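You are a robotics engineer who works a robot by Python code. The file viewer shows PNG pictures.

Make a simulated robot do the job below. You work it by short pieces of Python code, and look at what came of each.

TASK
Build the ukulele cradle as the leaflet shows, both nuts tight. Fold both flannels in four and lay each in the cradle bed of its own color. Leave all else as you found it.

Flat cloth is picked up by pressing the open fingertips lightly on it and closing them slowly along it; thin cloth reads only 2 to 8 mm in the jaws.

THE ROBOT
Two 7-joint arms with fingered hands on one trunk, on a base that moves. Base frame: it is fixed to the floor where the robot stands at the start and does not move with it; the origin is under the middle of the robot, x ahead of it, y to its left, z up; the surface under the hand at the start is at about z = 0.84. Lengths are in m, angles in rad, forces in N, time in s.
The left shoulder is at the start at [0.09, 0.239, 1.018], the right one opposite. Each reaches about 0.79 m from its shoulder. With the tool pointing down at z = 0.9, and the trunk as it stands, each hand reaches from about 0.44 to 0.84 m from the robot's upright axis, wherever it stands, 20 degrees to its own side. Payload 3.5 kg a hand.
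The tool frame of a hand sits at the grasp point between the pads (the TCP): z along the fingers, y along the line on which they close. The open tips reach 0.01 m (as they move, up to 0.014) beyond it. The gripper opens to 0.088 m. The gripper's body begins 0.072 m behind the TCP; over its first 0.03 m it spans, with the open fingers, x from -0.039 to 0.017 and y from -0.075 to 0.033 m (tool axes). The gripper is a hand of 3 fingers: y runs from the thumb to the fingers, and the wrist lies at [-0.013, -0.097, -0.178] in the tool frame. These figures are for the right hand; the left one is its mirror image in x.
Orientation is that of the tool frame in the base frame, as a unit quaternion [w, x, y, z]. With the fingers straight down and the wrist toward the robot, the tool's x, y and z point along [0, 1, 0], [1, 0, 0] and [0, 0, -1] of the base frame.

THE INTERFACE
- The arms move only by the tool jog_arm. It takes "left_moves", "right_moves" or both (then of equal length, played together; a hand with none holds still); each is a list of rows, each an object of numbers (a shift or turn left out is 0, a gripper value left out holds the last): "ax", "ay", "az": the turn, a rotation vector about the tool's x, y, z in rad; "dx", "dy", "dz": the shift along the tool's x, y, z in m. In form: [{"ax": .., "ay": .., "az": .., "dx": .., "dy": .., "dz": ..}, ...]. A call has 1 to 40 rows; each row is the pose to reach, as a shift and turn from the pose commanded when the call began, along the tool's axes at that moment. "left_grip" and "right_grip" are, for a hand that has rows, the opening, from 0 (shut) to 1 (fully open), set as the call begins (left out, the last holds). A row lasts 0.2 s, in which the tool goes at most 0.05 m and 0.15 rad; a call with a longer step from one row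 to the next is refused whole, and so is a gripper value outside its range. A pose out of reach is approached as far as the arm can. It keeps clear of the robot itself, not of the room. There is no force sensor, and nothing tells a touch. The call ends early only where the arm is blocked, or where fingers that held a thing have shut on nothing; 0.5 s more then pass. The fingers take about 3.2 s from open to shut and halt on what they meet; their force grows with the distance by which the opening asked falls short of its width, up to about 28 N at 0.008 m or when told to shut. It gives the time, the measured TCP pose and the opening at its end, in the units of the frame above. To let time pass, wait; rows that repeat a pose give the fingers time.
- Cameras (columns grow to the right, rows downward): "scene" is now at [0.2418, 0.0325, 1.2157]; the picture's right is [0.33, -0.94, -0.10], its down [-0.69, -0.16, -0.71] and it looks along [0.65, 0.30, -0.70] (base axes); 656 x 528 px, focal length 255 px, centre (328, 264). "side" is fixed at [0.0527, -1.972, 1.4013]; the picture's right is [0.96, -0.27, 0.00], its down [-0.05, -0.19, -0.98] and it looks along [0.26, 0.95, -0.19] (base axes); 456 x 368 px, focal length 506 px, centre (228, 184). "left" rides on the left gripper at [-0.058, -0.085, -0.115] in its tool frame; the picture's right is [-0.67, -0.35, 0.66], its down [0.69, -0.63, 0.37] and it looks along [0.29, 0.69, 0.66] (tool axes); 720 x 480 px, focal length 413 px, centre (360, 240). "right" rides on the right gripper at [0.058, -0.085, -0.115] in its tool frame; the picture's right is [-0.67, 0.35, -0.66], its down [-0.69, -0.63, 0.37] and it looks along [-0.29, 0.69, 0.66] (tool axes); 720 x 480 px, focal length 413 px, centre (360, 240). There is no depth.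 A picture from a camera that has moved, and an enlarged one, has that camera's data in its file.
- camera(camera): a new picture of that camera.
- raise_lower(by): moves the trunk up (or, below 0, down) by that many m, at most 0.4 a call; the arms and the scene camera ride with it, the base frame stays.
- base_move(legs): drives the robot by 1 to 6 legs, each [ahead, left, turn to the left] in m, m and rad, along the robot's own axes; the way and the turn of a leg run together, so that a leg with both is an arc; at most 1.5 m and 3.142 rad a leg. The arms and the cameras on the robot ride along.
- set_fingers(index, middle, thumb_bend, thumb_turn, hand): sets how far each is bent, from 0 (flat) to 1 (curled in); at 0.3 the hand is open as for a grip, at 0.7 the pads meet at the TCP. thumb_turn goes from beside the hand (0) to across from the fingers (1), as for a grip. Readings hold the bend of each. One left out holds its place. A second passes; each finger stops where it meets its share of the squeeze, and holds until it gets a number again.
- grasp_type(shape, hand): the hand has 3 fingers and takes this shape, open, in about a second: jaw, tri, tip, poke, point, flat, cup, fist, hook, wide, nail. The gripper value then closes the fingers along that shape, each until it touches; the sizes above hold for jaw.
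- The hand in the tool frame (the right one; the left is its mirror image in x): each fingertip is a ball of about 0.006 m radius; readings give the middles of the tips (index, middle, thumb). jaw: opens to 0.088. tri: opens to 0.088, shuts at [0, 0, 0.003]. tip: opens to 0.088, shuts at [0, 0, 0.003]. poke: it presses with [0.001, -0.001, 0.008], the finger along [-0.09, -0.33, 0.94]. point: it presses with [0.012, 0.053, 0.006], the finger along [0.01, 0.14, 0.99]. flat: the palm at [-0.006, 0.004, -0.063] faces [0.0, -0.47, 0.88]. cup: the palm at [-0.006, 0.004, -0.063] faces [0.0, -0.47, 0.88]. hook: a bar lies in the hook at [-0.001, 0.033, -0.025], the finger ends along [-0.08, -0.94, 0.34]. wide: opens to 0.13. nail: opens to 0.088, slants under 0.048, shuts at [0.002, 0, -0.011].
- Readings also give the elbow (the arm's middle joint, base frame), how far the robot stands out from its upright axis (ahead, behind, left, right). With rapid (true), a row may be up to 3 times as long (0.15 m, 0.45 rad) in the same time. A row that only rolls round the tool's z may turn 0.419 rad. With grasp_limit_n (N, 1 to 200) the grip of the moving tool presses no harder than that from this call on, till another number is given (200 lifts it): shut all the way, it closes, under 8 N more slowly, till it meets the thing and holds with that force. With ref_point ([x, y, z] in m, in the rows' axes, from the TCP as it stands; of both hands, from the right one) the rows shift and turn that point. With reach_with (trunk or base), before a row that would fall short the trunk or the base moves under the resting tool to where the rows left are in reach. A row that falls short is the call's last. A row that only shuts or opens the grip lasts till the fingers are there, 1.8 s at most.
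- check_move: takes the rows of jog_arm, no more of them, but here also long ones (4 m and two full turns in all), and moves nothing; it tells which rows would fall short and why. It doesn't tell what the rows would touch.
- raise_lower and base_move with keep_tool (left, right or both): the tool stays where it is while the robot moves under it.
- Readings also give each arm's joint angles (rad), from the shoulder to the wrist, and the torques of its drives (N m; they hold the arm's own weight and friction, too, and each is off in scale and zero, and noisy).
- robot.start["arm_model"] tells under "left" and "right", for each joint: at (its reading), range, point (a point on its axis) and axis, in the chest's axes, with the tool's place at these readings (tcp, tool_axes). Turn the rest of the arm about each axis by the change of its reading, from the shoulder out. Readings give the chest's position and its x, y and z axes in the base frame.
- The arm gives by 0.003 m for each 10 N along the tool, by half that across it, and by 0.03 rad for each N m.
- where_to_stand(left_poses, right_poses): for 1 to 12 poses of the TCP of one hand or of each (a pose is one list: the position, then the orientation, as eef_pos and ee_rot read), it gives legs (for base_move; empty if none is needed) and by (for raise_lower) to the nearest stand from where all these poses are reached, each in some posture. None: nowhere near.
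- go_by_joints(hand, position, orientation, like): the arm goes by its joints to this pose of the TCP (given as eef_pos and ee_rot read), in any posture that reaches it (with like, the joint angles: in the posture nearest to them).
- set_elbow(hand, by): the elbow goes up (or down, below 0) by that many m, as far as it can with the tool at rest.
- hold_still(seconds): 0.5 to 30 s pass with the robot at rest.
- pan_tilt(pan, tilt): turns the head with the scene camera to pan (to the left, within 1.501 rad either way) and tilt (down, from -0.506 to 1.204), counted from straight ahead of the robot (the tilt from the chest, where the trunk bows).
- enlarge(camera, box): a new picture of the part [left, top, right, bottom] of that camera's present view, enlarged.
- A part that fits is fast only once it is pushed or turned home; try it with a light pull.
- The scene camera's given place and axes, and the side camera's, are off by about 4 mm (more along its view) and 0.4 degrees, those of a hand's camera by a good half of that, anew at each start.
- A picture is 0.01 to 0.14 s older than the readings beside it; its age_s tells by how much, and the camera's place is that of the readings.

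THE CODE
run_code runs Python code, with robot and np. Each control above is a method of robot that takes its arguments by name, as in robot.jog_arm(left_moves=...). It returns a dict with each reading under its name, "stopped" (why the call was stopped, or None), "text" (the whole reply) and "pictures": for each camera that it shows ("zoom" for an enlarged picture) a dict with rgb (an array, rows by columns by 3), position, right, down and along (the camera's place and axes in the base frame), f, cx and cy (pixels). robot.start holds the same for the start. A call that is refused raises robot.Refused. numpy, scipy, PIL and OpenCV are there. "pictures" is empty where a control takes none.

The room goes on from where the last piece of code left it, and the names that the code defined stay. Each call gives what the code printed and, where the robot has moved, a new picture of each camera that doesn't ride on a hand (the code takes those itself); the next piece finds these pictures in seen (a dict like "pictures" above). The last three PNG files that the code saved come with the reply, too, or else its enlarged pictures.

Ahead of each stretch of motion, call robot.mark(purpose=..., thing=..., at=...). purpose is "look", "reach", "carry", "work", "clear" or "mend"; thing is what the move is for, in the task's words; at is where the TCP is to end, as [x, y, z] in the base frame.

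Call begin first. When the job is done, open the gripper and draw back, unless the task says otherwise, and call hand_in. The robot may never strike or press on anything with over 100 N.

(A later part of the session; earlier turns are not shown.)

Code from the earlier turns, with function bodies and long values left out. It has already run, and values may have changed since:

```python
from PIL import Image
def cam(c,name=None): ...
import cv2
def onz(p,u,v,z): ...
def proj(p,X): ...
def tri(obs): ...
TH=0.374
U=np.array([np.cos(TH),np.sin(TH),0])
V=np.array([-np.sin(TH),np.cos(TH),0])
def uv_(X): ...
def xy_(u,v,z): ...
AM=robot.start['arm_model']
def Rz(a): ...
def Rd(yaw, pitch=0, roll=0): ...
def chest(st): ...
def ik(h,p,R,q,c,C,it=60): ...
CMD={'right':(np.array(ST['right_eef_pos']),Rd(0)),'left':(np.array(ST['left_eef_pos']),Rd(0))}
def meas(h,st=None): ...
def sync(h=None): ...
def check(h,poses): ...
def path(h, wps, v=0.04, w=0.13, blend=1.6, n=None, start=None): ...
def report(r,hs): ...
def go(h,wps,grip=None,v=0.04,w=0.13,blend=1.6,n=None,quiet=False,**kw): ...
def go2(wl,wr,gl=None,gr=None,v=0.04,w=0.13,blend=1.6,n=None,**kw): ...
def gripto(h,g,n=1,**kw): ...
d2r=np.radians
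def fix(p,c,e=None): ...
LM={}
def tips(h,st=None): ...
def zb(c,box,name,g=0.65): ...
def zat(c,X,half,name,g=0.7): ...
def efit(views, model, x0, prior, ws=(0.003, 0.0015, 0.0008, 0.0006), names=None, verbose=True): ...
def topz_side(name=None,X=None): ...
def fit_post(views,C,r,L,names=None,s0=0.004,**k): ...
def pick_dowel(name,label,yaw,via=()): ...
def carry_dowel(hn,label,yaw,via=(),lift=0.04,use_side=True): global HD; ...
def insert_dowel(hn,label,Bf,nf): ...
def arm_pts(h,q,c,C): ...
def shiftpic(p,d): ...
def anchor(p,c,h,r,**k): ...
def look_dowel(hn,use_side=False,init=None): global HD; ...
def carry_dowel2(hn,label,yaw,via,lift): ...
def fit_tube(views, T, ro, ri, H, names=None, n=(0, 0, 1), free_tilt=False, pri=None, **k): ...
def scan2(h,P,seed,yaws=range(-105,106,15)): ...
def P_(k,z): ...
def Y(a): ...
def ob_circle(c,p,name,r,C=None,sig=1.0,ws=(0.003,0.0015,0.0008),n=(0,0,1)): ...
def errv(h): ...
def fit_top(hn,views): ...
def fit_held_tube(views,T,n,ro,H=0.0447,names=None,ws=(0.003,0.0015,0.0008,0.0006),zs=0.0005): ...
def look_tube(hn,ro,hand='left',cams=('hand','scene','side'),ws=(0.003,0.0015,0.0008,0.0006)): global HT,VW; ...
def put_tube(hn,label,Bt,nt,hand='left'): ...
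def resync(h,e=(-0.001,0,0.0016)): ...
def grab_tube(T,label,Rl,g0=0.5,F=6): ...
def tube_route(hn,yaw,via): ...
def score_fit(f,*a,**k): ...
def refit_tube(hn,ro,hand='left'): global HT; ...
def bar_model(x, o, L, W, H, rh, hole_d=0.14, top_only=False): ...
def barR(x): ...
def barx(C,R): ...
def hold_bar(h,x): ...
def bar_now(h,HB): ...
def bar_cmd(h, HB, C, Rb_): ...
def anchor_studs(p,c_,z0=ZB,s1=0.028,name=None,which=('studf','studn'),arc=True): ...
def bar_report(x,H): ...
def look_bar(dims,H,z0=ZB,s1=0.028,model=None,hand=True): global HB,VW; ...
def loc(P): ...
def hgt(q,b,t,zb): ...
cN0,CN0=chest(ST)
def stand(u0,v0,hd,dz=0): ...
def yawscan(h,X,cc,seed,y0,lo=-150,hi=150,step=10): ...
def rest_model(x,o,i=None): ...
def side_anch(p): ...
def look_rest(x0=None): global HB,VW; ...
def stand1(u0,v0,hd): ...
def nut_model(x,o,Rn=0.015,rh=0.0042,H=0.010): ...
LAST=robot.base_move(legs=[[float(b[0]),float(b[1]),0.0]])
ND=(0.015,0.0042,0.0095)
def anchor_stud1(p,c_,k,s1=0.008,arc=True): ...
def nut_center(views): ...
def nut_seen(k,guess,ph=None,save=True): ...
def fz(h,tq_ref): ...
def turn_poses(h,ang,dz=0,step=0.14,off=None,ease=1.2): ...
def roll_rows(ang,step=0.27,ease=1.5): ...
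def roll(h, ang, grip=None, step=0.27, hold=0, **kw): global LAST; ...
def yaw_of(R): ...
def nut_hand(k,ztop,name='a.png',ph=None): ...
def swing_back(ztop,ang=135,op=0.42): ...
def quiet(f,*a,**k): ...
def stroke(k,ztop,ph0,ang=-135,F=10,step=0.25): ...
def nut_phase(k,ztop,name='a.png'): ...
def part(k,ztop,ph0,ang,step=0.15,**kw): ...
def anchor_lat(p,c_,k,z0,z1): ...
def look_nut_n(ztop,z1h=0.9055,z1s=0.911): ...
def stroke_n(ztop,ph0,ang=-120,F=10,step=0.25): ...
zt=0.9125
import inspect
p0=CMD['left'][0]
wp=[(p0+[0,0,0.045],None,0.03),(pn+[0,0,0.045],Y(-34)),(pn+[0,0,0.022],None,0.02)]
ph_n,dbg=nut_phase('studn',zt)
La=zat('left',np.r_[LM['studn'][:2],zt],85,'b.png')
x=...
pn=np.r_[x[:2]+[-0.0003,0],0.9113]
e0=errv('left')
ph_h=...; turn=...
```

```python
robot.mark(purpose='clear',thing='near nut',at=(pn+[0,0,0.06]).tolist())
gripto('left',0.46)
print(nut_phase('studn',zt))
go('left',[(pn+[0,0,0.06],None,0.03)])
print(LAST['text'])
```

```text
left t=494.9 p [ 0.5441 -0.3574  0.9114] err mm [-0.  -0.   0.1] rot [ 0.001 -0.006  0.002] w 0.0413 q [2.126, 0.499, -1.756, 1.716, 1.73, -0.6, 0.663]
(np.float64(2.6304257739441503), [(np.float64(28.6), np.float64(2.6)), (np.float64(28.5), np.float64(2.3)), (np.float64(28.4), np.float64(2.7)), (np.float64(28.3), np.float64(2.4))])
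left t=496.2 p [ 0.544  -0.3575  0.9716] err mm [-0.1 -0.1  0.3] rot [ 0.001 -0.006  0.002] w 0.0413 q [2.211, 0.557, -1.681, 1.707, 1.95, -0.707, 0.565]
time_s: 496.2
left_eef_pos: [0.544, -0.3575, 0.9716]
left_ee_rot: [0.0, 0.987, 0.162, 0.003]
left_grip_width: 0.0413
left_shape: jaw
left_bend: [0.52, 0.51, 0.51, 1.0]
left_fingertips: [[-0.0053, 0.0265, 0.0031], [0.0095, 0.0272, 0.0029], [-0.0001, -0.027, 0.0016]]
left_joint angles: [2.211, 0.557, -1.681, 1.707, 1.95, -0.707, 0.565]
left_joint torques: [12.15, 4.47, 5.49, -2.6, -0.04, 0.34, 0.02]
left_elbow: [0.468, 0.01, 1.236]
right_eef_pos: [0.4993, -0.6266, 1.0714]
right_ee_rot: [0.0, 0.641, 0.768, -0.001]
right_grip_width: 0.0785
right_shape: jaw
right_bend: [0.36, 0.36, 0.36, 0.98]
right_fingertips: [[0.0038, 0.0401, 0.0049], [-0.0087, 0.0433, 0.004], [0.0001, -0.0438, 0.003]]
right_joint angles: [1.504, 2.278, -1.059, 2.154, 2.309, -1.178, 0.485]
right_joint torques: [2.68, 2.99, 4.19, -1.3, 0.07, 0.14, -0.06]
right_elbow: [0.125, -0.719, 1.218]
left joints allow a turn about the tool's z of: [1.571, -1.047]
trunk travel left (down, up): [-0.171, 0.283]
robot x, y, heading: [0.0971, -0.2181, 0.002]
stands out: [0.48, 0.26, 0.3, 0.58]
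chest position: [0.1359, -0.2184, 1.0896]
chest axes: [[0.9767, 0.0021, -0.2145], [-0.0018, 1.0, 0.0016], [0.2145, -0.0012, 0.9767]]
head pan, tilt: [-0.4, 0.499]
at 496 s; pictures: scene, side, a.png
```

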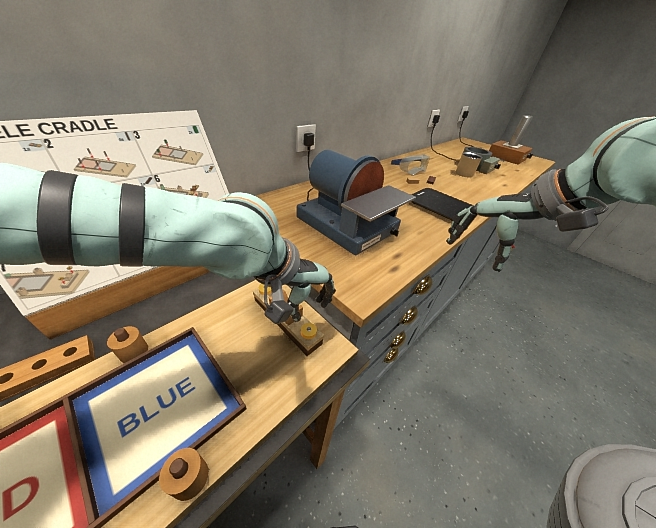

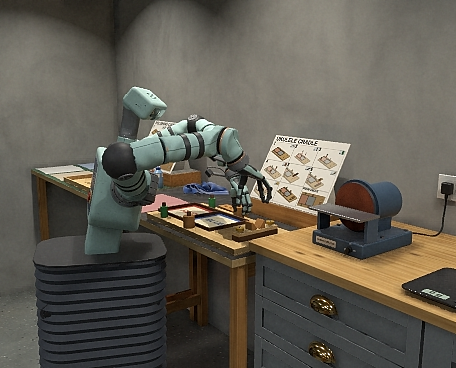

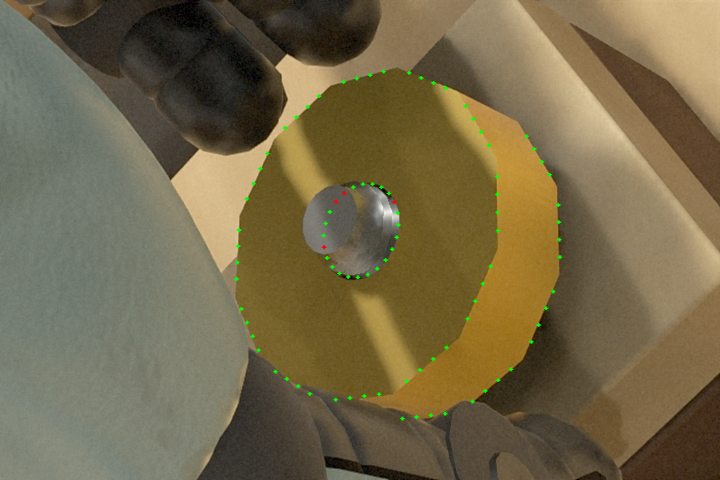

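```python
print(AM['left']['rng'].T, AM['right']['rng'].T)
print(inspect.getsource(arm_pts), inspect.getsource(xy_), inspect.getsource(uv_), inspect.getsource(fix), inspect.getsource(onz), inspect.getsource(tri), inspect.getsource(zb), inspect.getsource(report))
print(cN0,CN0)
def RB(yaw,pitch=0,rl=0): return Rd(TH+d2r(yaw),d2r(pitch),d2r(rl))
def marg(h,q):
    m=AM[h]['rng'];return min((q-m[:,0]).min(),(m[:,1]-q).min())
seed=[1.6,0.9,-0.8,1.5,1.7,-1.8,1.3]
for u0 in (-0.2,-0.15,-0.1):
    cc=stand(u0,0.245,TH)
    for u in (0.33,0.58):
        for yaw in (0,-30,-60,-90):
            s=''
            for pitch in (-30,0,30):
                q,e=ik('left',xy_(u,0.365,0.85),RB(yaw,pitch),seed,*cc,120)
                s+=' | %s e%.3f m%.2f elb z%.2f'%(np.round(q,1),e,marg('left',q),arm_pts('left',q,*cc)[3][2])
            print(u0,u,yaw,s)
```

```text
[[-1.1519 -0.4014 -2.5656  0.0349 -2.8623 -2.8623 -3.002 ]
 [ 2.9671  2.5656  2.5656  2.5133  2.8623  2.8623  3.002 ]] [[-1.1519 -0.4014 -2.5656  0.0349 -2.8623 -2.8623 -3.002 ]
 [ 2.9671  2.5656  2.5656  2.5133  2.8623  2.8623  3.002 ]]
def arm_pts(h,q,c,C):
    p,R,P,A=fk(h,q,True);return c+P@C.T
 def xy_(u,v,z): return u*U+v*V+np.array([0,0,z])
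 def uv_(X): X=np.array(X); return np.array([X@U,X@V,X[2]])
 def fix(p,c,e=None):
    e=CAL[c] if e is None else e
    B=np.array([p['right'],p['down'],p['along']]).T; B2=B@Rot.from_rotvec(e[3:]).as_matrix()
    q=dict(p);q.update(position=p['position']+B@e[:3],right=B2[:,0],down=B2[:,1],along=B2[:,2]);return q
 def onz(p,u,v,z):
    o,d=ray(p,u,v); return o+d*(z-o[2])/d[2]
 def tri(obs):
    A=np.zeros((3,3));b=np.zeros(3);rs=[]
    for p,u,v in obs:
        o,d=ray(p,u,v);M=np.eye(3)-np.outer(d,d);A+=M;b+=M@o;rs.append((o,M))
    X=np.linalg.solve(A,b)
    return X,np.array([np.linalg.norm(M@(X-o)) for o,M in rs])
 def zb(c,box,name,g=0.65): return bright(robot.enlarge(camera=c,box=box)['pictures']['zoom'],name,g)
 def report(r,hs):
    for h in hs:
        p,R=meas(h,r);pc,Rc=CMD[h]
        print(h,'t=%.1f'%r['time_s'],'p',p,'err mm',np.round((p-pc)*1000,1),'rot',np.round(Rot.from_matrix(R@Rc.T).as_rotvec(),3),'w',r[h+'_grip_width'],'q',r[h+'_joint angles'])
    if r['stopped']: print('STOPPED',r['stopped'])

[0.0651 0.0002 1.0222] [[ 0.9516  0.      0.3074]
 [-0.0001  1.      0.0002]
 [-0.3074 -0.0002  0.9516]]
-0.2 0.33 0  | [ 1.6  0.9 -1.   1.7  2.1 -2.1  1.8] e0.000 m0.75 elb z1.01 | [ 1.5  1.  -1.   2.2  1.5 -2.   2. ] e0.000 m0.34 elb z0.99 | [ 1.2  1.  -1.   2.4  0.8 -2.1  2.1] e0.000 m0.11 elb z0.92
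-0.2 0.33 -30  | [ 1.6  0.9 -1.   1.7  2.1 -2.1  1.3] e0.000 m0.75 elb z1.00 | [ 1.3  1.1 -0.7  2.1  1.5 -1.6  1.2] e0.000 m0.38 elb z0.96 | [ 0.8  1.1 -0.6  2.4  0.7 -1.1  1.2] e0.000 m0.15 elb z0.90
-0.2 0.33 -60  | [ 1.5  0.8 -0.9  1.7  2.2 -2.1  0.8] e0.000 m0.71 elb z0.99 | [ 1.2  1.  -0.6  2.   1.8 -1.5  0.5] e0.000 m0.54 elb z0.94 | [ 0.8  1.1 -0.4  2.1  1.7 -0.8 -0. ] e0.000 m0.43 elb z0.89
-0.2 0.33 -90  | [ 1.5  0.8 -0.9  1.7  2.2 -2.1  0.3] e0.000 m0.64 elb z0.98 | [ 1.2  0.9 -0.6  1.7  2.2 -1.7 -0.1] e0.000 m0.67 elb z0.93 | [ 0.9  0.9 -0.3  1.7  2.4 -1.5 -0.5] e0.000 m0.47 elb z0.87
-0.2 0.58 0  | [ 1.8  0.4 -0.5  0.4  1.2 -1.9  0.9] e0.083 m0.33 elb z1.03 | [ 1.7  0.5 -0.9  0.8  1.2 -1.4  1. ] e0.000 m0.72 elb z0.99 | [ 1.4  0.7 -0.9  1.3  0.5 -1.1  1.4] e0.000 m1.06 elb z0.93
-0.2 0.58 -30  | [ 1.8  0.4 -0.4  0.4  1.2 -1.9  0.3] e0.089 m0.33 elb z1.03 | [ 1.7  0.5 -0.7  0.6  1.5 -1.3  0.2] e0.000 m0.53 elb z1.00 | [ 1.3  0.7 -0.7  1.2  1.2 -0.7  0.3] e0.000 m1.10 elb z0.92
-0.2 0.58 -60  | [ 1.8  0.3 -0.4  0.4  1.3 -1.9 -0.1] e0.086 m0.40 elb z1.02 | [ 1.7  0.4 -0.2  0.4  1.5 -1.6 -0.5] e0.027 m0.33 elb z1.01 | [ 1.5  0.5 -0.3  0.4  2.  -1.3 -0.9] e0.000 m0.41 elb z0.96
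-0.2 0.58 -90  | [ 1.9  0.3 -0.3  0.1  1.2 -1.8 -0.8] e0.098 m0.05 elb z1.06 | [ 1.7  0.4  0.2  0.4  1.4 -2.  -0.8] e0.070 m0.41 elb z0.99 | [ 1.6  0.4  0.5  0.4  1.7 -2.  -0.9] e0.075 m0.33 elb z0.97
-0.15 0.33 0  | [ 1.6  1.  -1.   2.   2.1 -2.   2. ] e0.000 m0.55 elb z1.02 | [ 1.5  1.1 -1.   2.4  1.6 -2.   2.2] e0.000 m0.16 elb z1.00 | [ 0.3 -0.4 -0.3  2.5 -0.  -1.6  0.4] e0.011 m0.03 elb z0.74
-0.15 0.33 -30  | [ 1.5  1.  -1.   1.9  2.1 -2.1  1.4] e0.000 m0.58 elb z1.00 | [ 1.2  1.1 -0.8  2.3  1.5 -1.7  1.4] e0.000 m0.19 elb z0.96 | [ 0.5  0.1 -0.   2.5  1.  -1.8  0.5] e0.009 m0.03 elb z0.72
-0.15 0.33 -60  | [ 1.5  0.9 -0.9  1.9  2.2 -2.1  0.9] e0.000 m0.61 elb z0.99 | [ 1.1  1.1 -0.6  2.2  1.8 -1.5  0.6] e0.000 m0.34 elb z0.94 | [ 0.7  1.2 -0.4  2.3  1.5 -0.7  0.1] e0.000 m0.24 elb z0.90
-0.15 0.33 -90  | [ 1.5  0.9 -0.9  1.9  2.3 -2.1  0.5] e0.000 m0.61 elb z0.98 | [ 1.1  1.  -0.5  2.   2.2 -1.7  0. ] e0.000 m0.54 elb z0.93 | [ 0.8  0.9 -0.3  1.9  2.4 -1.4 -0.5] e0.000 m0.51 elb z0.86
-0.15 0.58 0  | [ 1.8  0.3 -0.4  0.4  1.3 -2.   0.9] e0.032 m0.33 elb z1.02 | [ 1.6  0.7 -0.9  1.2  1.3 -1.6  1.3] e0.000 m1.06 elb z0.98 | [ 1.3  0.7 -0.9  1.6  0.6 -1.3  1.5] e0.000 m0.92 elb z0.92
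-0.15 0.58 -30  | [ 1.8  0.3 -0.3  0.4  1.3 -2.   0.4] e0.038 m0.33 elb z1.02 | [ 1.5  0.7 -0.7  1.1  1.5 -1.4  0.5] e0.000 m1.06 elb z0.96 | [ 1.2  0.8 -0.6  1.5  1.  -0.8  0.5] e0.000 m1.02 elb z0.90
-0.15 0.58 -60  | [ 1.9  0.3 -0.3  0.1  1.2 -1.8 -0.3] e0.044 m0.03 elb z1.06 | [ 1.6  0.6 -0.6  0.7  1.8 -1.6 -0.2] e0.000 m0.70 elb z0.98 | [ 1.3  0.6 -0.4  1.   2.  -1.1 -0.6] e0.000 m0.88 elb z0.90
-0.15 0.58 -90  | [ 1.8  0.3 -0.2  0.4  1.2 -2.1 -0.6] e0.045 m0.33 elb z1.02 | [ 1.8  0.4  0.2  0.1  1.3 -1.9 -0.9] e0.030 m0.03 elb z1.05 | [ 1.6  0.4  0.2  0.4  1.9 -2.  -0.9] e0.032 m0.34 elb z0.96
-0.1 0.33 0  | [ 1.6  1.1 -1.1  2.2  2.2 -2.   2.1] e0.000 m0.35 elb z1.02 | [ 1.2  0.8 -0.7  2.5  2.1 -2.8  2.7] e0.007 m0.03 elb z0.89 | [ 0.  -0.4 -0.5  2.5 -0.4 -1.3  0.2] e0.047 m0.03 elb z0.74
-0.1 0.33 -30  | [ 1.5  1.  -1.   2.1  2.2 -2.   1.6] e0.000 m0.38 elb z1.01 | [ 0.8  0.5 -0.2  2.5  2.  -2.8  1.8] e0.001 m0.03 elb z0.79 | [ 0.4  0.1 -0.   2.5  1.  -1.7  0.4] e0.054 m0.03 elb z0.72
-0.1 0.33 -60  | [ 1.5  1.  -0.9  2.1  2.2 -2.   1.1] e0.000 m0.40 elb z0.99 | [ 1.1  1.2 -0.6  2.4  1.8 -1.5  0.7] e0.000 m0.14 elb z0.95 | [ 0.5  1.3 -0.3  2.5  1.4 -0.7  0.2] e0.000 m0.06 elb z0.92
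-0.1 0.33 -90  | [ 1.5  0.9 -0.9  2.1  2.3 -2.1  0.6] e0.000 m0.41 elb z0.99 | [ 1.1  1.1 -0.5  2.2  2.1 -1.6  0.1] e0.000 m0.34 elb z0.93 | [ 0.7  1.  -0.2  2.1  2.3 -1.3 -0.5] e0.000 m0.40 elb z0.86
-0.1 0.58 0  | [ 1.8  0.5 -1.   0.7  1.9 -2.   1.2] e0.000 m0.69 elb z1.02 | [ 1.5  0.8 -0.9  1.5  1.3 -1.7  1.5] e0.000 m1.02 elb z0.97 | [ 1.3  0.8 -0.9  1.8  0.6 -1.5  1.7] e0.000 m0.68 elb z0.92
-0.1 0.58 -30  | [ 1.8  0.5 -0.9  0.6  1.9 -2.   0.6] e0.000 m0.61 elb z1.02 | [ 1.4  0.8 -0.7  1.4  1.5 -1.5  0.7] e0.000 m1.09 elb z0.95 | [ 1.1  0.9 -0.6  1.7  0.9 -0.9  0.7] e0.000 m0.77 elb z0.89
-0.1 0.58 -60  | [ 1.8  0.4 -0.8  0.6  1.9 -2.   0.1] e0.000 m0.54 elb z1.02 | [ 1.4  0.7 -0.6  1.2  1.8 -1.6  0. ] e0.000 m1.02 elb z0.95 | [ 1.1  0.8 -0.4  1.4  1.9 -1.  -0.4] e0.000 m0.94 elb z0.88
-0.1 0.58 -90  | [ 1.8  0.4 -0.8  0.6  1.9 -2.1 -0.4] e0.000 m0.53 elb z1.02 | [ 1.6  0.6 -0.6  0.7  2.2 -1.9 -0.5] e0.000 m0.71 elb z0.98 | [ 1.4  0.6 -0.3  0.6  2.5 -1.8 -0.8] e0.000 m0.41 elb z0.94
at 496 s; pictures: none, as the robot has not moved
```

```python
for u0 in (-0.14,-0.11):
    cc=stand1(u0,0.245,TH)
    for u in (0.33,0.58):
        for yaw in (0,-30,-60,-90):
            s=''
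            for pitch in (-25,0,25):
                q,e=ik('left',xy_(u,0.365,0.85),RB(yaw,pitch),seed,*cc,120)
                s+=' | %s e%.3f m%.2f elb z%.2f'%(np.round(q,1),e,marg('left',q),arm_pts('left',q,*cc)[3][2])
            print(u0,u,yaw,s)
b=np.array([0.0971,-0.2181,0])
PL=b+[0.47,0.24,1.02];PR=b+[0.47,-0.24,1.02]
print(check('left',path('left',[(PL,Y(-20))])))
print(check('right',path('right',[(PR,Y(20))])))
print(ik('right',PR,Y(20),LAST['right_joint angles'],*chest(LAST)),ik('right',PR,Y(20),seed,*chest(LAST)))
```

```text
-0.14 0.33 0  | [ 1.3  0.9 -1.1  1.9  1.8 -1.9  1.9] e0.000 m0.57 elb z1.04 | [ 1.2  1.  -1.1  2.3  1.3 -1.9  2.1] e0.000 m0.26 elb z1.02 | [ 1.   0.9 -1.2  2.4  0.6 -2.   2.2] e0.000 m0.12 elb z0.96
-0.14 0.33 -30  | [ 1.3  0.9 -1.   1.9  1.8 -1.9  1.3] e0.000 m0.60 elb z1.02 | [ 1.   1.  -0.8  2.2  1.3 -1.5  1.2] e0.000 m0.29 elb z0.99 | [ 0.7  1.1 -0.7  2.4  0.6 -1.1  1.2] e0.000 m0.15 elb z0.94
-0.14 0.33 -60  | [ 1.2  0.9 -0.9  1.9  1.9 -1.9  0.7] e0.000 m0.64 elb z1.01 | [ 0.9  1.  -0.7  2.1  1.6 -1.4  0.4] e0.000 m0.44 elb z0.97 | [ 0.6  1.1 -0.6  2.1  1.5 -0.7 -0. ] e0.000 m0.39 elb z0.95
-0.14 0.33 -90  | [ 1.2  0.8 -0.9  1.8  2.  -1.9  0.2] e0.000 m0.69 elb z1.00 | [ 1.   0.9 -0.6  1.9  2.  -1.6 -0.2] e0.000 m0.65 elb z0.96 | [ 0.7  0.9 -0.4  1.8  2.3 -1.3 -0.6] e0.000 m0.60 elb z0.92
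-0.14 0.58 0  | [ 1.6  0.3 -0.6  0.4  1.3 -1.7  0.8] e0.032 m0.33 elb z1.06 | [ 1.4  0.5 -0.9  1.   1.1 -1.4  1.1] e0.000 m0.94 elb z1.02 | [ 1.2  0.6 -0.9  1.4  0.5 -1.2  1.5] e0.000 m1.03 elb z0.97
-0.14 0.58 -30  | [ 1.6  0.3 -0.6  0.4  1.3 -1.7  0.3] e0.039 m0.33 elb z1.06 | [ 1.4  0.5 -0.8  0.9  1.4 -1.2  0.3] e0.000 m0.86 elb z1.01 | [ 1.1  0.7 -0.8  1.3  1.1 -0.7  0.4] e0.000 m1.09 elb z0.96
-0.14 0.58 -60  | [ 1.7  0.2 -0.5  0.1  1.3 -1.6 -0.4] e0.049 m0.03 elb z1.09 | [ 1.6  0.3 -0.6  0.2  1.8 -1.4 -0.7] e0.001 m0.16 elb z1.06 | [ 1.2  0.5 -0.4  0.7  2.  -1.1 -0.8] e0.000 m0.69 elb z0.98
-0.14 0.58 -90  | [ 1.6  0.3 -0.3  0.4  1.3 -1.9 -0.7] e0.059 m0.33 elb z1.06 | [ 1.6  0.3  0.   0.1  1.4 -1.7 -1.1] e0.049 m0.04 elb z1.08 | [ 1.4  0.4  0.1  0.4  1.9 -1.9 -1. ] e0.056 m0.33 elb z1.01
-0.11 0.33 0  | [ 1.3  1.  -1.1  2.1  1.8 -1.9  2. ] e0.000 m0.45 elb z1.04 | [ 1.2  1.  -1.1  2.4  1.3 -2.   2.2] e0.000 m0.15 elb z1.02 | [ 0.9  0.8 -1.1  2.5  0.6 -2.2  2.2] e0.000 m0.03 elb z0.92
-0.11 0.33 -30  | [ 1.3  0.9 -1.   2.   1.8 -1.9  1.4] e0.000 m0.48 elb z1.02 | [ 1.   1.1 -0.9  2.3  1.2 -1.5  1.3] e0.000 m0.18 elb z0.99 | [ 0.6  1.1 -0.8  2.5  0.5 -1.1  1.3] e0.000 m0.05 elb z0.95
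-0.11 0.33 -60  | [ 1.2  0.9 -0.9  2.   1.9 -1.9  0.8] e0.000 m0.52 elb z1.01 | [ 0.9  1.  -0.7  2.2  1.6 -1.4  0.5] e0.000 m0.32 elb z0.97 | [ 0.6  1.1 -0.6  2.2  1.4 -0.7  0.1] e0.000 m0.28 elb z0.96
-0.11 0.33 -90  | [ 1.2  0.8 -0.9  2.   2.  -1.9  0.3] e0.000 m0.56 elb z1.00 | [ 0.9  0.9 -0.6  2.   2.  -1.5 -0.1] e0.000 m0.52 elb z0.96 | [ 0.6  0.9 -0.4  1.9  2.2 -1.3 -0.6] e0.000 m0.61 elb z0.92
-0.11 0.58 0  | [ 1.7  0.3 -1.   0.2  1.7 -1.6  0.7] e0.001 m0.16 elb z1.08 | [ 1.4  0.6 -0.9  1.2  1.2 -1.4  1.3] e0.000 m1.02 elb z1.01 | [ 1.2  0.7 -0.9  1.5  0.5 -1.3  1.6] e0.000 m0.97 elb z0.97
-0.11 0.58 -30  | [ 1.6  0.3 -0.5  0.4  1.4 -1.7  0.3] e0.010 m0.35 elb z1.06 | [ 1.3  0.6 -0.8  1.1  1.4 -1.3  0.5] e0.000 m1.03 elb z1.00 | [ 1.1  0.7 -0.7  1.4  1.  -0.7  0.5] e0.000 m1.07 elb z0.96
-0.11 0.58 -60  | [ 1.7  0.2 -0.4  0.1  1.4 -1.7 -0.4] e0.020 m0.09 elb z1.08 | [ 1.4  0.5 -0.6  0.8  1.8 -1.4 -0.3] e0.000 m0.78 elb z1.01 | [ 1.1  0.6 -0.5  1.   1.9 -1.1 -0.7] e0.000 m0.91 elb z0.95
-0.11 0.58 -90  | [ 1.5  0.3 -0.3  0.4  1.4 -1.9 -0.6] e0.025 m0.41 elb z1.04 | [ 1.6  0.3 -0.   0.1  1.5 -1.8 -1. ] e0.021 m0.03 elb z1.08 | [ 1.4  0.6 -0.9  0.5  2.8 -1.6 -1.1] e0.030 m0.08 elb z1.02
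every row is in reach
left fingertips at the last pose, as now bent (base frame): [[0.59, 0.009, 1.016], [0.596, 0.022, 1.016], [0.542, 0.032, 1.017]]
every row is in reach
right fingertips at the last pose, as now bent (base frame): [[0.603, -0.439, 1.015], [0.611, -0.451, 1.016], [0.526, -0.472, 1.017]]
(array([ 1.4293,  1.641 , -0.8674,  2.2407,  1.8834, -1.3643,  1.1072]), np.float64(1.8455712816147883e-05)) (array([ 1.1439,  1.5176, -0.5003,  2.2255,  1.9086, -1.5699,  1.1661]), np.float64(1.1603118833876562e-06))
at 496 s; pictures: scene, side
```

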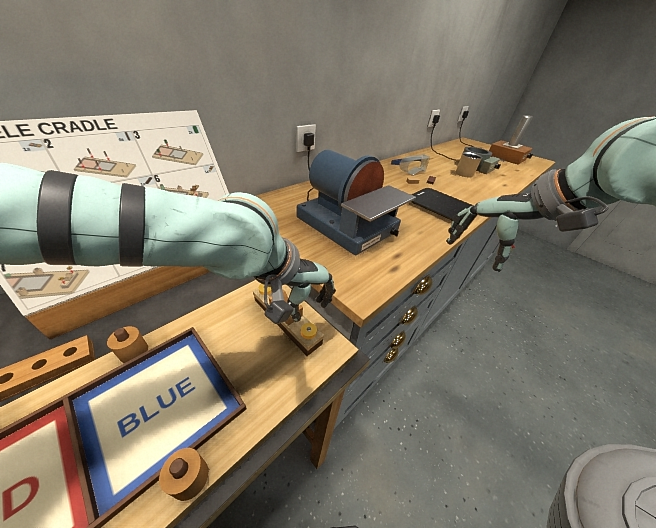

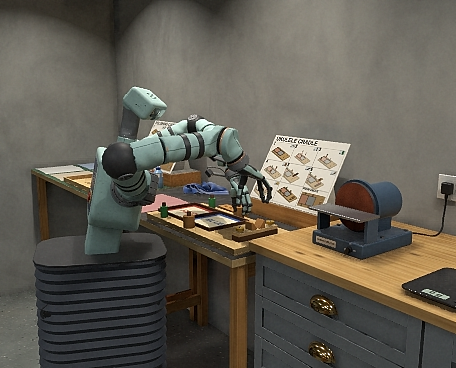

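```python
PL=b+[0.50,0.20,1.02];PR=b+[0.50,-0.20,1.02]
F=xy_(-0.13,0.24,0);print(F)
robot.mark(purpose='reach',thing='red flannel',at=(F+Rz(TH)@[0.50,0.20,1.02]).tolist())
pl0=CMD['left'][0]
r=go2([(pl0+[0.0,0.04,0.04],None),(PL,Y(-30))],[(PR,Y(30))],gl=0.5,gr=0.5,v=0.045,grasp_limit_n=200)
if not r['stopped']:
    x0,y0,h0=LAST['robot x, y, heading']
    print(x0,y0,h0)
```

```text
[-0.2087  0.1759  0.    ]
left t=499.3 p [ 0.5974 -0.0173  1.0191] err mm [ 0.3  0.8 -0.9] rot [ 0.001 -0.002  0.   ] w 0.0437 q [2.321, 1.517, -1.934, 2.124, 1.887, -0.923, 0.81]
right t=499.3 p [ 0.5965 -0.417   1.0198] err mm [-0.6  1.1 -0.2] rot [-0.002  0.001  0.002] w 0.0434 q [1.541, 1.487, -0.976, 2.122, 1.899, -1.33, 0.939]
0.097 -0.2181 0.002
at 499 s; pictures: scene, side
```

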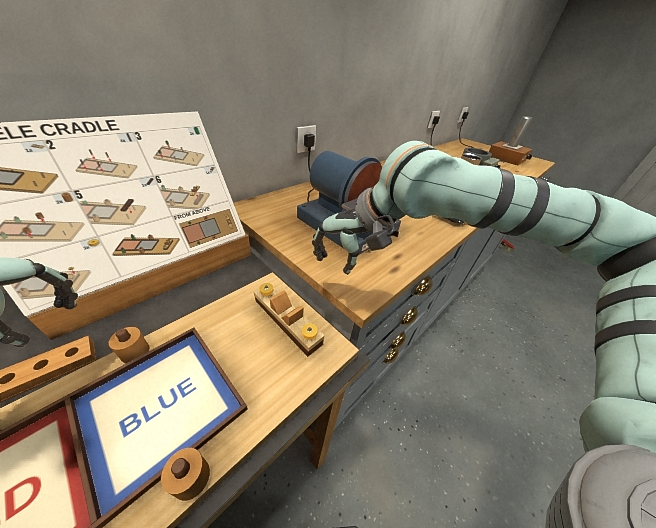

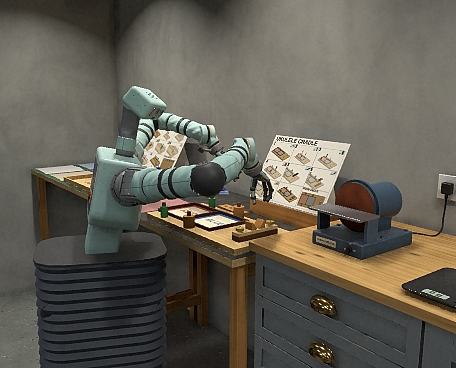

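```python
zb('scene',[0,105,250,306],'a.png');zb('scene',[100,185,245,301],'b.png');zb('side',[240,120,360,217],'c.png');None
```

```text
at 499 s; pictures: a.png, b.png, c.png
```

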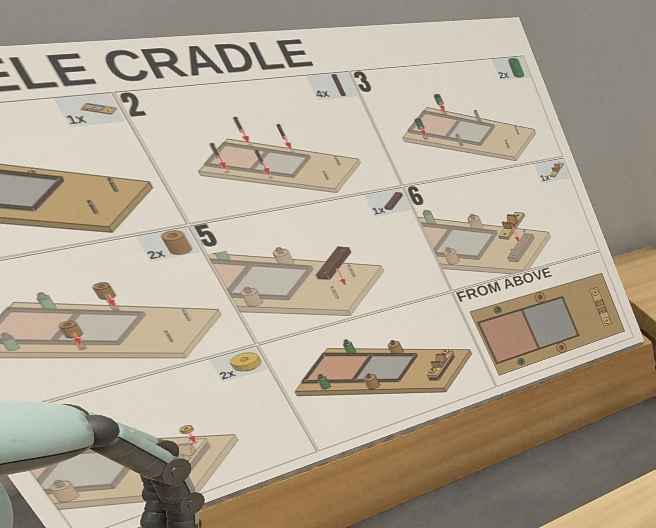

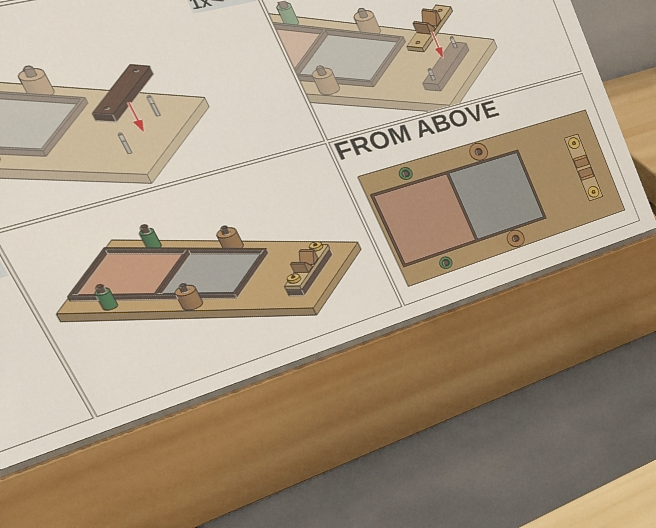

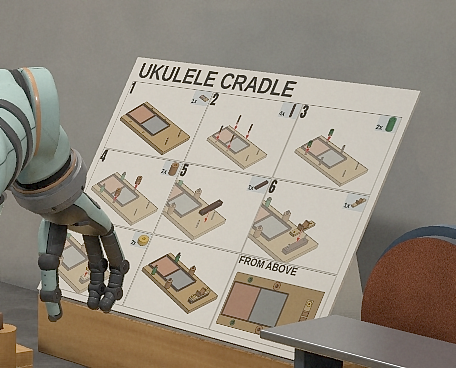

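```python
def leg_to(X,hd):
    x0,y0,h0=LAST['robot x, y, heading'];d=Rz(-h0)[:2,:2]@(np.array(X[:2])-[x0,y0]);t=hd-h0
    if abs(t)>1e-4: d=np.linalg.solve(np.array([[np.sin(t),-(1-np.cos(t))],[1-np.cos(t),np.sin(t)]])/t,d)
    return [float(d[0]),float(d[1]),float(t)]
lg=leg_to(F,TH);print(lg)
LAST=robot.base_move(legs=[lg]);sync();print(LAST['stopped'],LAST['robot x, y, heading'])
LAST=robot.pan_tilt(pan=0.0,tilt=0.35);sync();print(LAST['text'])
```

```text
[-0.227982226012645, 0.44677712334340214, 0.372]
None [-0.2113, 0.1825, 0.372]
time_s: 504.0
left_eef_pos: [0.1799, 0.5464, 1.0189]
left_ee_rot: [0.001, 0.758, 0.652, 0.0]
left_grip_width: 0.0437
left_shape: jaw
left_bend: [0.5, 0.51, 0.51, 1.0]
left_fingertips: [[-0.0048, 0.0279, 0.0037], [0.009, 0.0275, 0.0035], [0.0, -0.0293, 0.002]]
left_joint angles: [2.32, 1.518, -1.934, 2.124, 1.885, -0.918, 0.808]
left_joint torques: [8.58, -1.43, 5.41, -2.48, -0.09, 0.31, 0.0]
left_elbow: [-0.173, 0.697, 1.245]
right_eef_pos: [0.3251, 0.174, 1.0197]
right_ee_rot: [0.0, 0.33, 0.944, 0.0]
right_grip_width: 0.0434
right_shape: jaw
right_bend: [0.5, 0.5, 0.5, 1.0]
right_fingertips: [[0.0053, 0.0279, 0.004], [-0.0087, 0.0282, 0.0026], [-0.0003, -0.03, 0.0019]]
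right_joint angles: [1.539, 1.489, -0.976, 2.121, 1.899, -1.328, 0.937]
right_joint torques: [8.21, 3.35, 5.02, -0.73, -0.12, 0.13, -0.01]
right_elbow: [0.198, -0.186, 1.159]
trunk travel left (down, up): [-0.172, 0.283]
robot x, y, heading: [-0.2112, 0.1824, 0.372]
stands out: [0.56, 0.26, 0.54, 0.56]
chest position: [-0.1772, 0.1926, 1.0909]
chest axes: [[0.909, 0.3582, -0.2132], [-0.3666, 0.9304, 0.0001], [0.1984, 0.0781, 0.977]]
head pan, tilt: [-0.002, 0.351]
at 504 s; pictures: scene, side
```

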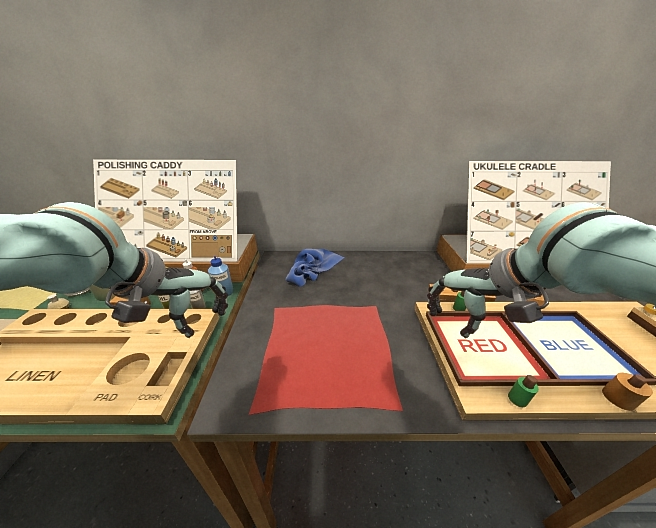

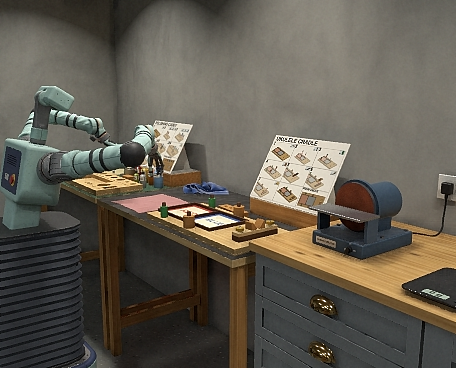

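```python
ZT=0.8405
def orthob(p,z,ur,vr,res=0.0005,name=None,grid=0.05,g=0.8,pts=()):
    us=np.arange(ur[1],ur[0],-res)-res/2; vs=np.arange(vr[1],vr[0],-res)-res/2
    A,B=np.meshgrid(us,vs,indexing='ij'); P=A[...,None]*U+B[...,None]*V+np.array([0,0,z])
    uv=proj(p,P).astype(np.float32)
    im=cv2.remap(np.ascontiguousarray(p['rgb']),uv[...,0]-0.5,uv[...,1]-0.5,cv2.INTER_CUBIC)
    raw=im.copy()
    im=np.ascontiguousarray((255*(im/255.)**g).astype(np.uint8))
    if grid:
        for x in np.arange(np.ceil(ur[0]/grid)*grid,ur[1],grid):
            r=int(round((ur[1]-x)/res)); cv2.putText(im,'%.2f'%x,(2,r-2),0,0.4,(255,255,255),1)
            for y in np.arange(np.ceil(vr[0]/grid)*grid,vr[1],grid):
                c=int(round((vr[1]-y)/res)); cv2.drawMarker(im,(c,r),(255,255,0),cv2.MARKER_CROSS,7,1)
        for y in np.arange(np.ceil(vr[0]/grid)*grid,vr[1],grid):
            c=int(round((vr[1]-y)/res)); cv2.putText(im,'%.2f'%y,(c-14,12),0,0.4,(255,255,255),1)
    for a in pts: cv2.circle(im,(int(round((vr[1]-a[1])/res)),int(round((ur[1]-a[0])/res))),4,(0,255,0),1)
    if name: Image.fromarray(im).save(name)
    return raw
S=fix(zb('scene',[230,280,430,441],'a.png',0.8),'scene')
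orthob(S,ZT+0.002,(0.27,0.65),(0.05,0.45),name='b.png')
Bz=fix(zb('scene',[262,222,371,310],'c.png',0.7),'scene')
print(S['position'],uv_(S['position']))
```

```text
[-0.0301  0.2503  1.3194] [0.0634 0.244  1.3194]
at 504 s; pictures: a.png, b.png, c.png
```

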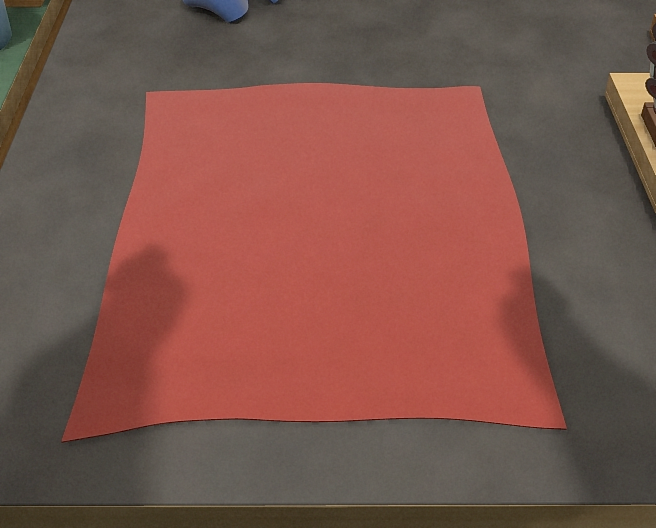

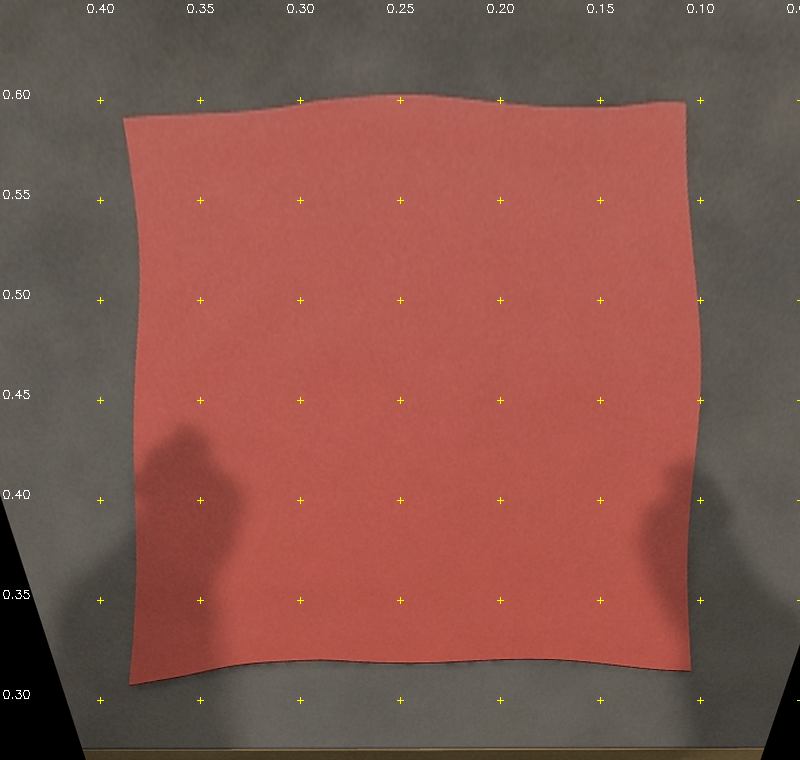

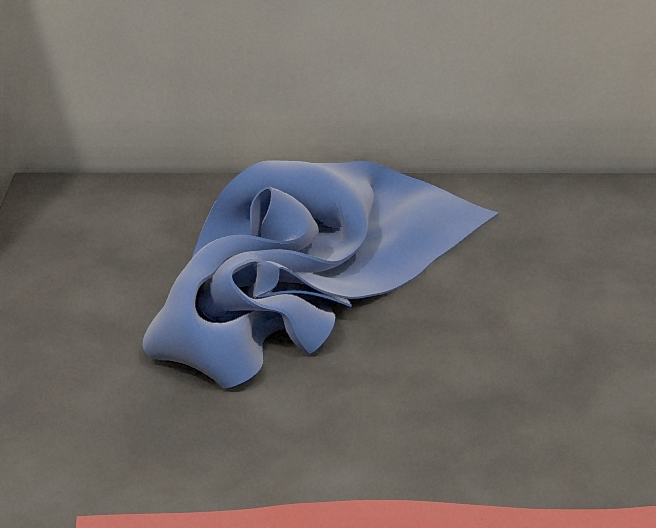

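```python
def W(u,v,z): return xy_(u,v,z)
G1={'left':(0.563,0.367),'right':(0.570,0.123)}
E1={'left':(0.357,0.3645),'right':(0.364,0.121)}
zg=0.8500
def foldpath(g,e,zg,ze,H,yaw,p0,p1,n=9):
    g=np.array(g);e=np.array(e);out=[]
    for t in np.linspace(0,1,n)[1:]:
        hgt=H*(1-abs(2*t-1)**1.6)
        q=g+(e-g)*t
        out.append((W(q[0],q[1],zg+(ze-zg)*t+hgt),RB(yaw,p0+(p1-p0)*t)))
    return out
for h in G1:
    g=G1[h]
    wp=[(W(*g,zg+0.03),RB(0,1.5)),(W(*g,zg),None)]+foldpath((g[0]-0.018,g[1]),E1[h],zg,0.862,0.075,0,1.5,22)
    print(check(h,path(h,wp,v=0.045)))
    cc=chest(LAST);q=LAST[h+'_joint angles']
    for p,R in path(h,wp,v=0.045)[::3]+[wp[-1]]:
        q,e=ik(h,p,R,q,*cc);print(uv_(p).round(3),q.round(2),round(e,4),uv_(arm_pts(h,q,*cc)[3]).round(2))
```

```text
every row is in reach
left fingertips at the last pose, as now bent (base frame): [[0.226, 0.475, 0.87], [0.221, 0.488, 0.87], [0.174, 0.46, 0.849]]
[0.378 0.439 1.011] [ 2.29  1.46 -1.95  2.08  1.84 -0.89  0.86] 0.0 [0.11 0.7  1.25]
[0.476 0.401 0.942] [ 2.14  1.08 -2.01  1.75  1.55 -0.79  1.28] 0.0001 [0.2  0.63 1.23]
[0.557 0.368 0.868] [ 1.97  0.72 -2.02  1.29  1.53 -0.79  1.48] 0.0 [0.25 0.54 1.17]
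[0.469 0.366 0.92 ] [ 2.19  0.92 -2.1   1.88  1.16 -1.    2.09] 0.0 [0.22 0.58 1.24]
[0.367 0.365 0.873] [ 2.05  0.9  -2.14  2.32  0.86 -1.61  2.79] 0.0 [0.23 0.59 1.2 ]
[0.357 0.365 0.862] [ 2.01  0.87 -2.15  2.35  0.84 -1.69  2.86] 0.0 [0.24 0.58 1.19]
every row is in reach
right fingertips at the last pose, as now bent (base frame): [[0.318, 0.261, 0.869], [0.323, 0.248, 0.87], [0.27, 0.237, 0.849]]
[0.378 0.048 1.012] [ 1.54  1.44 -1.    2.08  1.84 -1.33  0.98] 0.0 [ 0.13 -0.24  1.15]
[0.477 0.087 0.944] [ 1.53  1.08 -1.14  1.75  1.51 -1.36  1.24] 0.0 [ 0.21 -0.17  1.11]
[0.564 0.122 0.869] [ 1.53  0.72 -1.21  1.25  1.28 -1.28  1.34] 0.0 [ 0.25 -0.09  1.06]
[0.477 0.122 0.919] [ 1.53  0.96 -1.22  1.85  1.2  -1.53  1.79] 0.0001 [ 0.22 -0.15  1.09]
[0.374 0.121 0.873] [ 1.34  1.02 -1.34  2.31  0.86 -1.85  2.28] 0.0 [ 0.2  -0.17  1.05]
[0.364 0.121 0.862] [ 1.3   1.   -1.36  2.34  0.8  -1.89  2.32] 0.0 [ 0.2  -0.18  1.04]
at 504 s; pictures: scene, side
```

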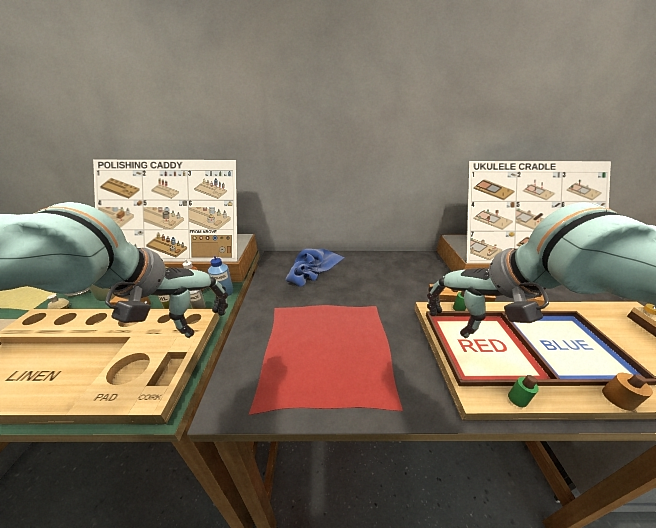

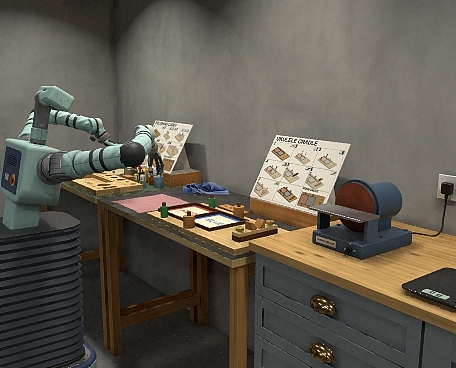

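```python
robot.mark(purpose='reach',thing='red flannel',at=W(*G1['right'],zg).tolist())
go2([(W(*G1['left'],zg+0.035),RB(0,1.5)),(W(*G1['left'],zg+0.015),None,0.02)],[(W(*G1['right'],zg+0.035),RB(0,1.5)),(W(*G1['right'],zg+0.015),None,0.02)],gl=0.43,gr=0.43)
def hv(h,name,z=ZT+0.002,half=0.06):
    p=fix(cam(h),h);c=uv_(meas(h)[0])
    orthob(p,z,(c[0]-half,c[0]+half),(c[1]-half,c[1]+half),res=half/300,name=name,grid=0.01 if half<0.04 else 0.02,pts=[uv_(t) for t in tips(h)])
    return p
pl=hv('left','a.png');pr=hv('right','b.png')
Image.fromarray(np.hstack([pl['rgb'],pr['rgb']])).save('c.png')
print([uv_(t).round(4) for t in tips('left')],[uv_(t).round(4) for t in tips('right')])
```

```text
left t=507.0 p [0.39   0.5473 0.8654] err mm [-0.  -0.   0.4] rot [0.003 0.004 0.001] w 0.0386 q [1.95, 0.717, -1.977, 1.279, 1.527, -0.831, 1.47]
right t=507.0 p [0.4855 0.3228 0.8649] err mm [-0.2  0.1 -0.1] rot [-0.002 -0.     0.   ] w 0.0377 q [1.525, 0.707, -1.203, 1.236, 1.276, -1.295, 1.346]
[array([0.5881, 0.3617, 0.8627]), array([0.588 , 0.3757, 0.8625]), array([0.5374, 0.3668, 0.8627])] [array([0.5938, 0.1278, 0.8626]), array([0.5945, 0.1144, 0.8617]), array([0.5439, 0.1231, 0.8623])]
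at 507 s; pictures: scene, side, a.png, b.png, c.png
```

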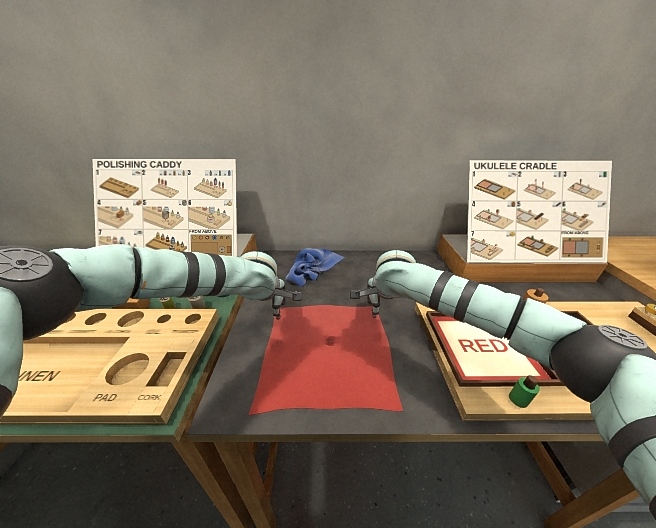

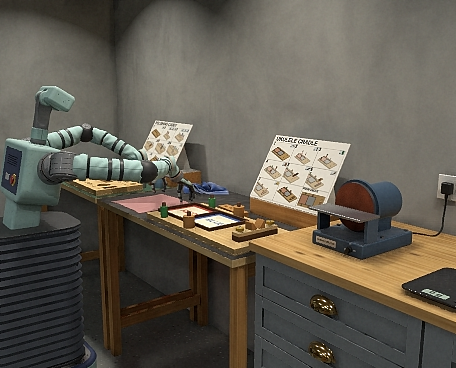

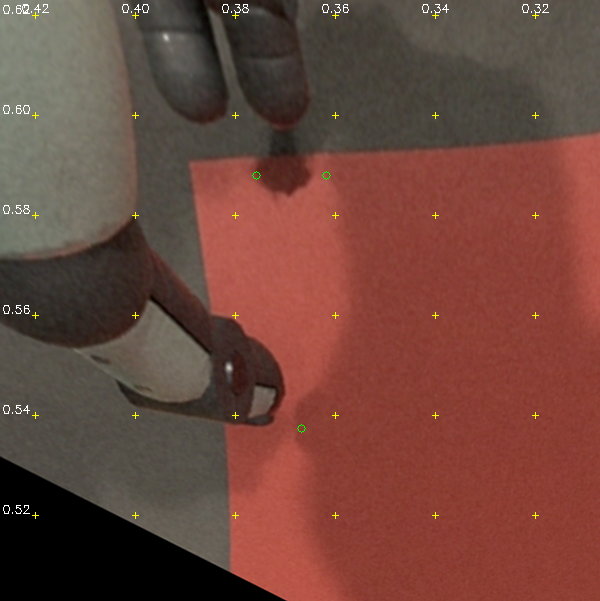

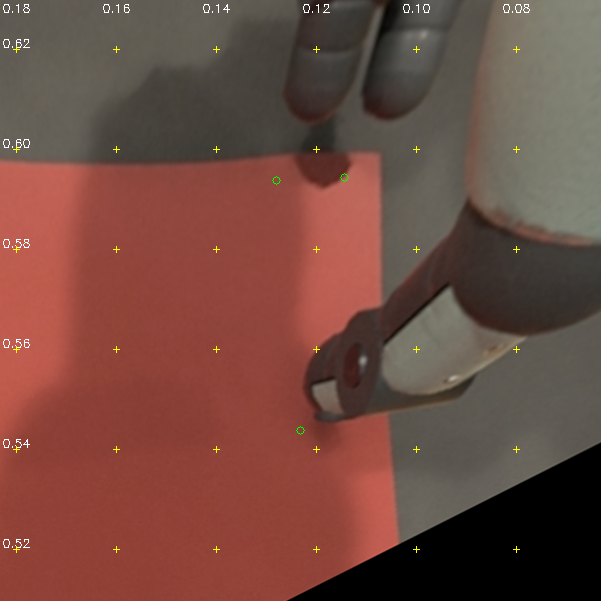

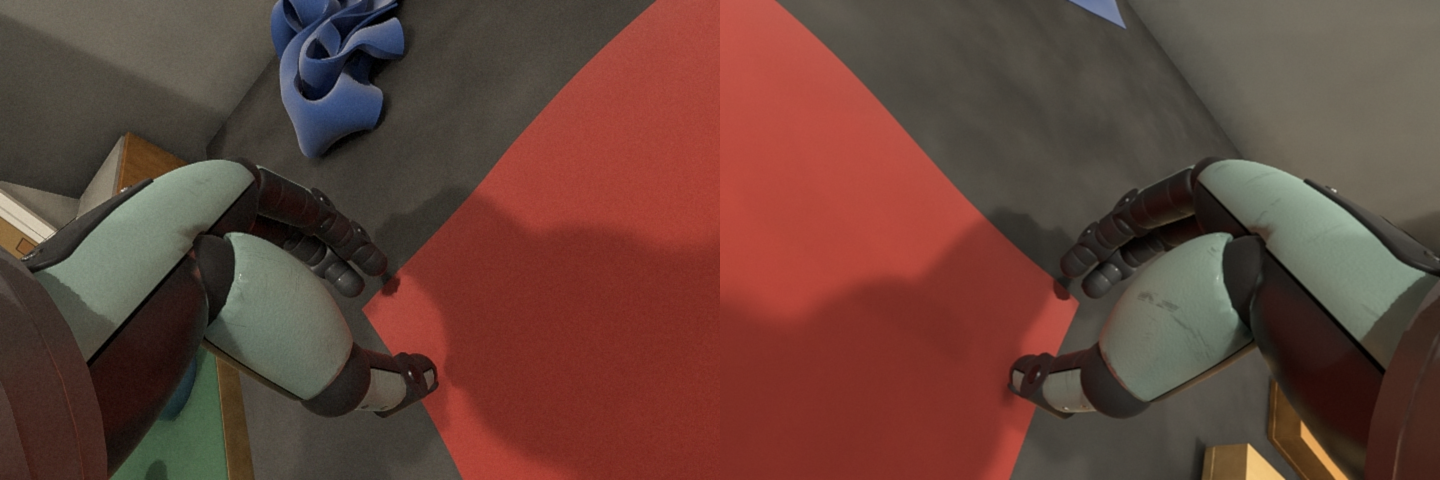

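```python
def st2(hs=('left','right')):
    for h in hs: print(h,uv_(meas(h)[0]).round(4),'err',(errv(h)*1000).round(1),'w',LAST[h+'_grip_width'],'tq',LAST[h+'_joint torques'],'tips',[uv_(t).round(4).tolist() for t in tips(h)])
st2()
go2([(W(*G1['left'],zg-0.0005),None,0.008)],[(W(*G1['right'],zg-0.0005),None,0.008)],quiet=True)
st2()
def hz(name,hs=('left','right'),half=110):
    ims=[]
    for h in hs:
        zat(h,meas(h)[0],half,'t.png');ims.append(np.array(Image.open('t.png')))
    os.remove('t.png');Image.fromarray(np.hstack(ims)).save(name)
import os
hz('a.png')
```

```text
left [0.563  0.367  0.8654] err [-0.  -0.   0.4] w 0.0386 tq [15.14, 4.57, 4.6, -3.08, -0.2, 0.07, -0.01] tips [[0.5881, 0.3617, 0.8627], [0.588, 0.3757, 0.8625], [0.5374, 0.3668, 0.8627]]
right [0.5699 0.1231 0.8649] err [-0.2  0.1 -0.1] w 0.0377 tq [13.15, 3.73, 4.99, 0.92, -0.2, 0.04, -0.02] tips [[0.5938, 0.1278, 0.8626], [0.5945, 0.1144, 0.8617], [0.5439, 0.1231, 0.8623]]
left [0.5621 0.3672 0.8513] err [-0.9 -0.1  1.8] w 0.0384 tq [13.6, 3.63, 4.27, -2.78, -0.04, 0.06, -0.07] tips [[0.5872, 0.362, 0.8486], [0.5871, 0.376, 0.8484], [0.5374, 0.3671, 0.8493]]
right [0.57   0.1234 0.851 ] err [-0.2  0.4  1.5] w 0.0377 tq [11.63, 2.55, 3.64, 0.55, 0.13, -0.02, -0.03] tips [[0.5939, 0.1281, 0.8486], [0.5946, 0.1147, 0.8478], [0.5447, 0.1233, 0.8485]]
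at 508 s; pictures: scene, side, a.png
```

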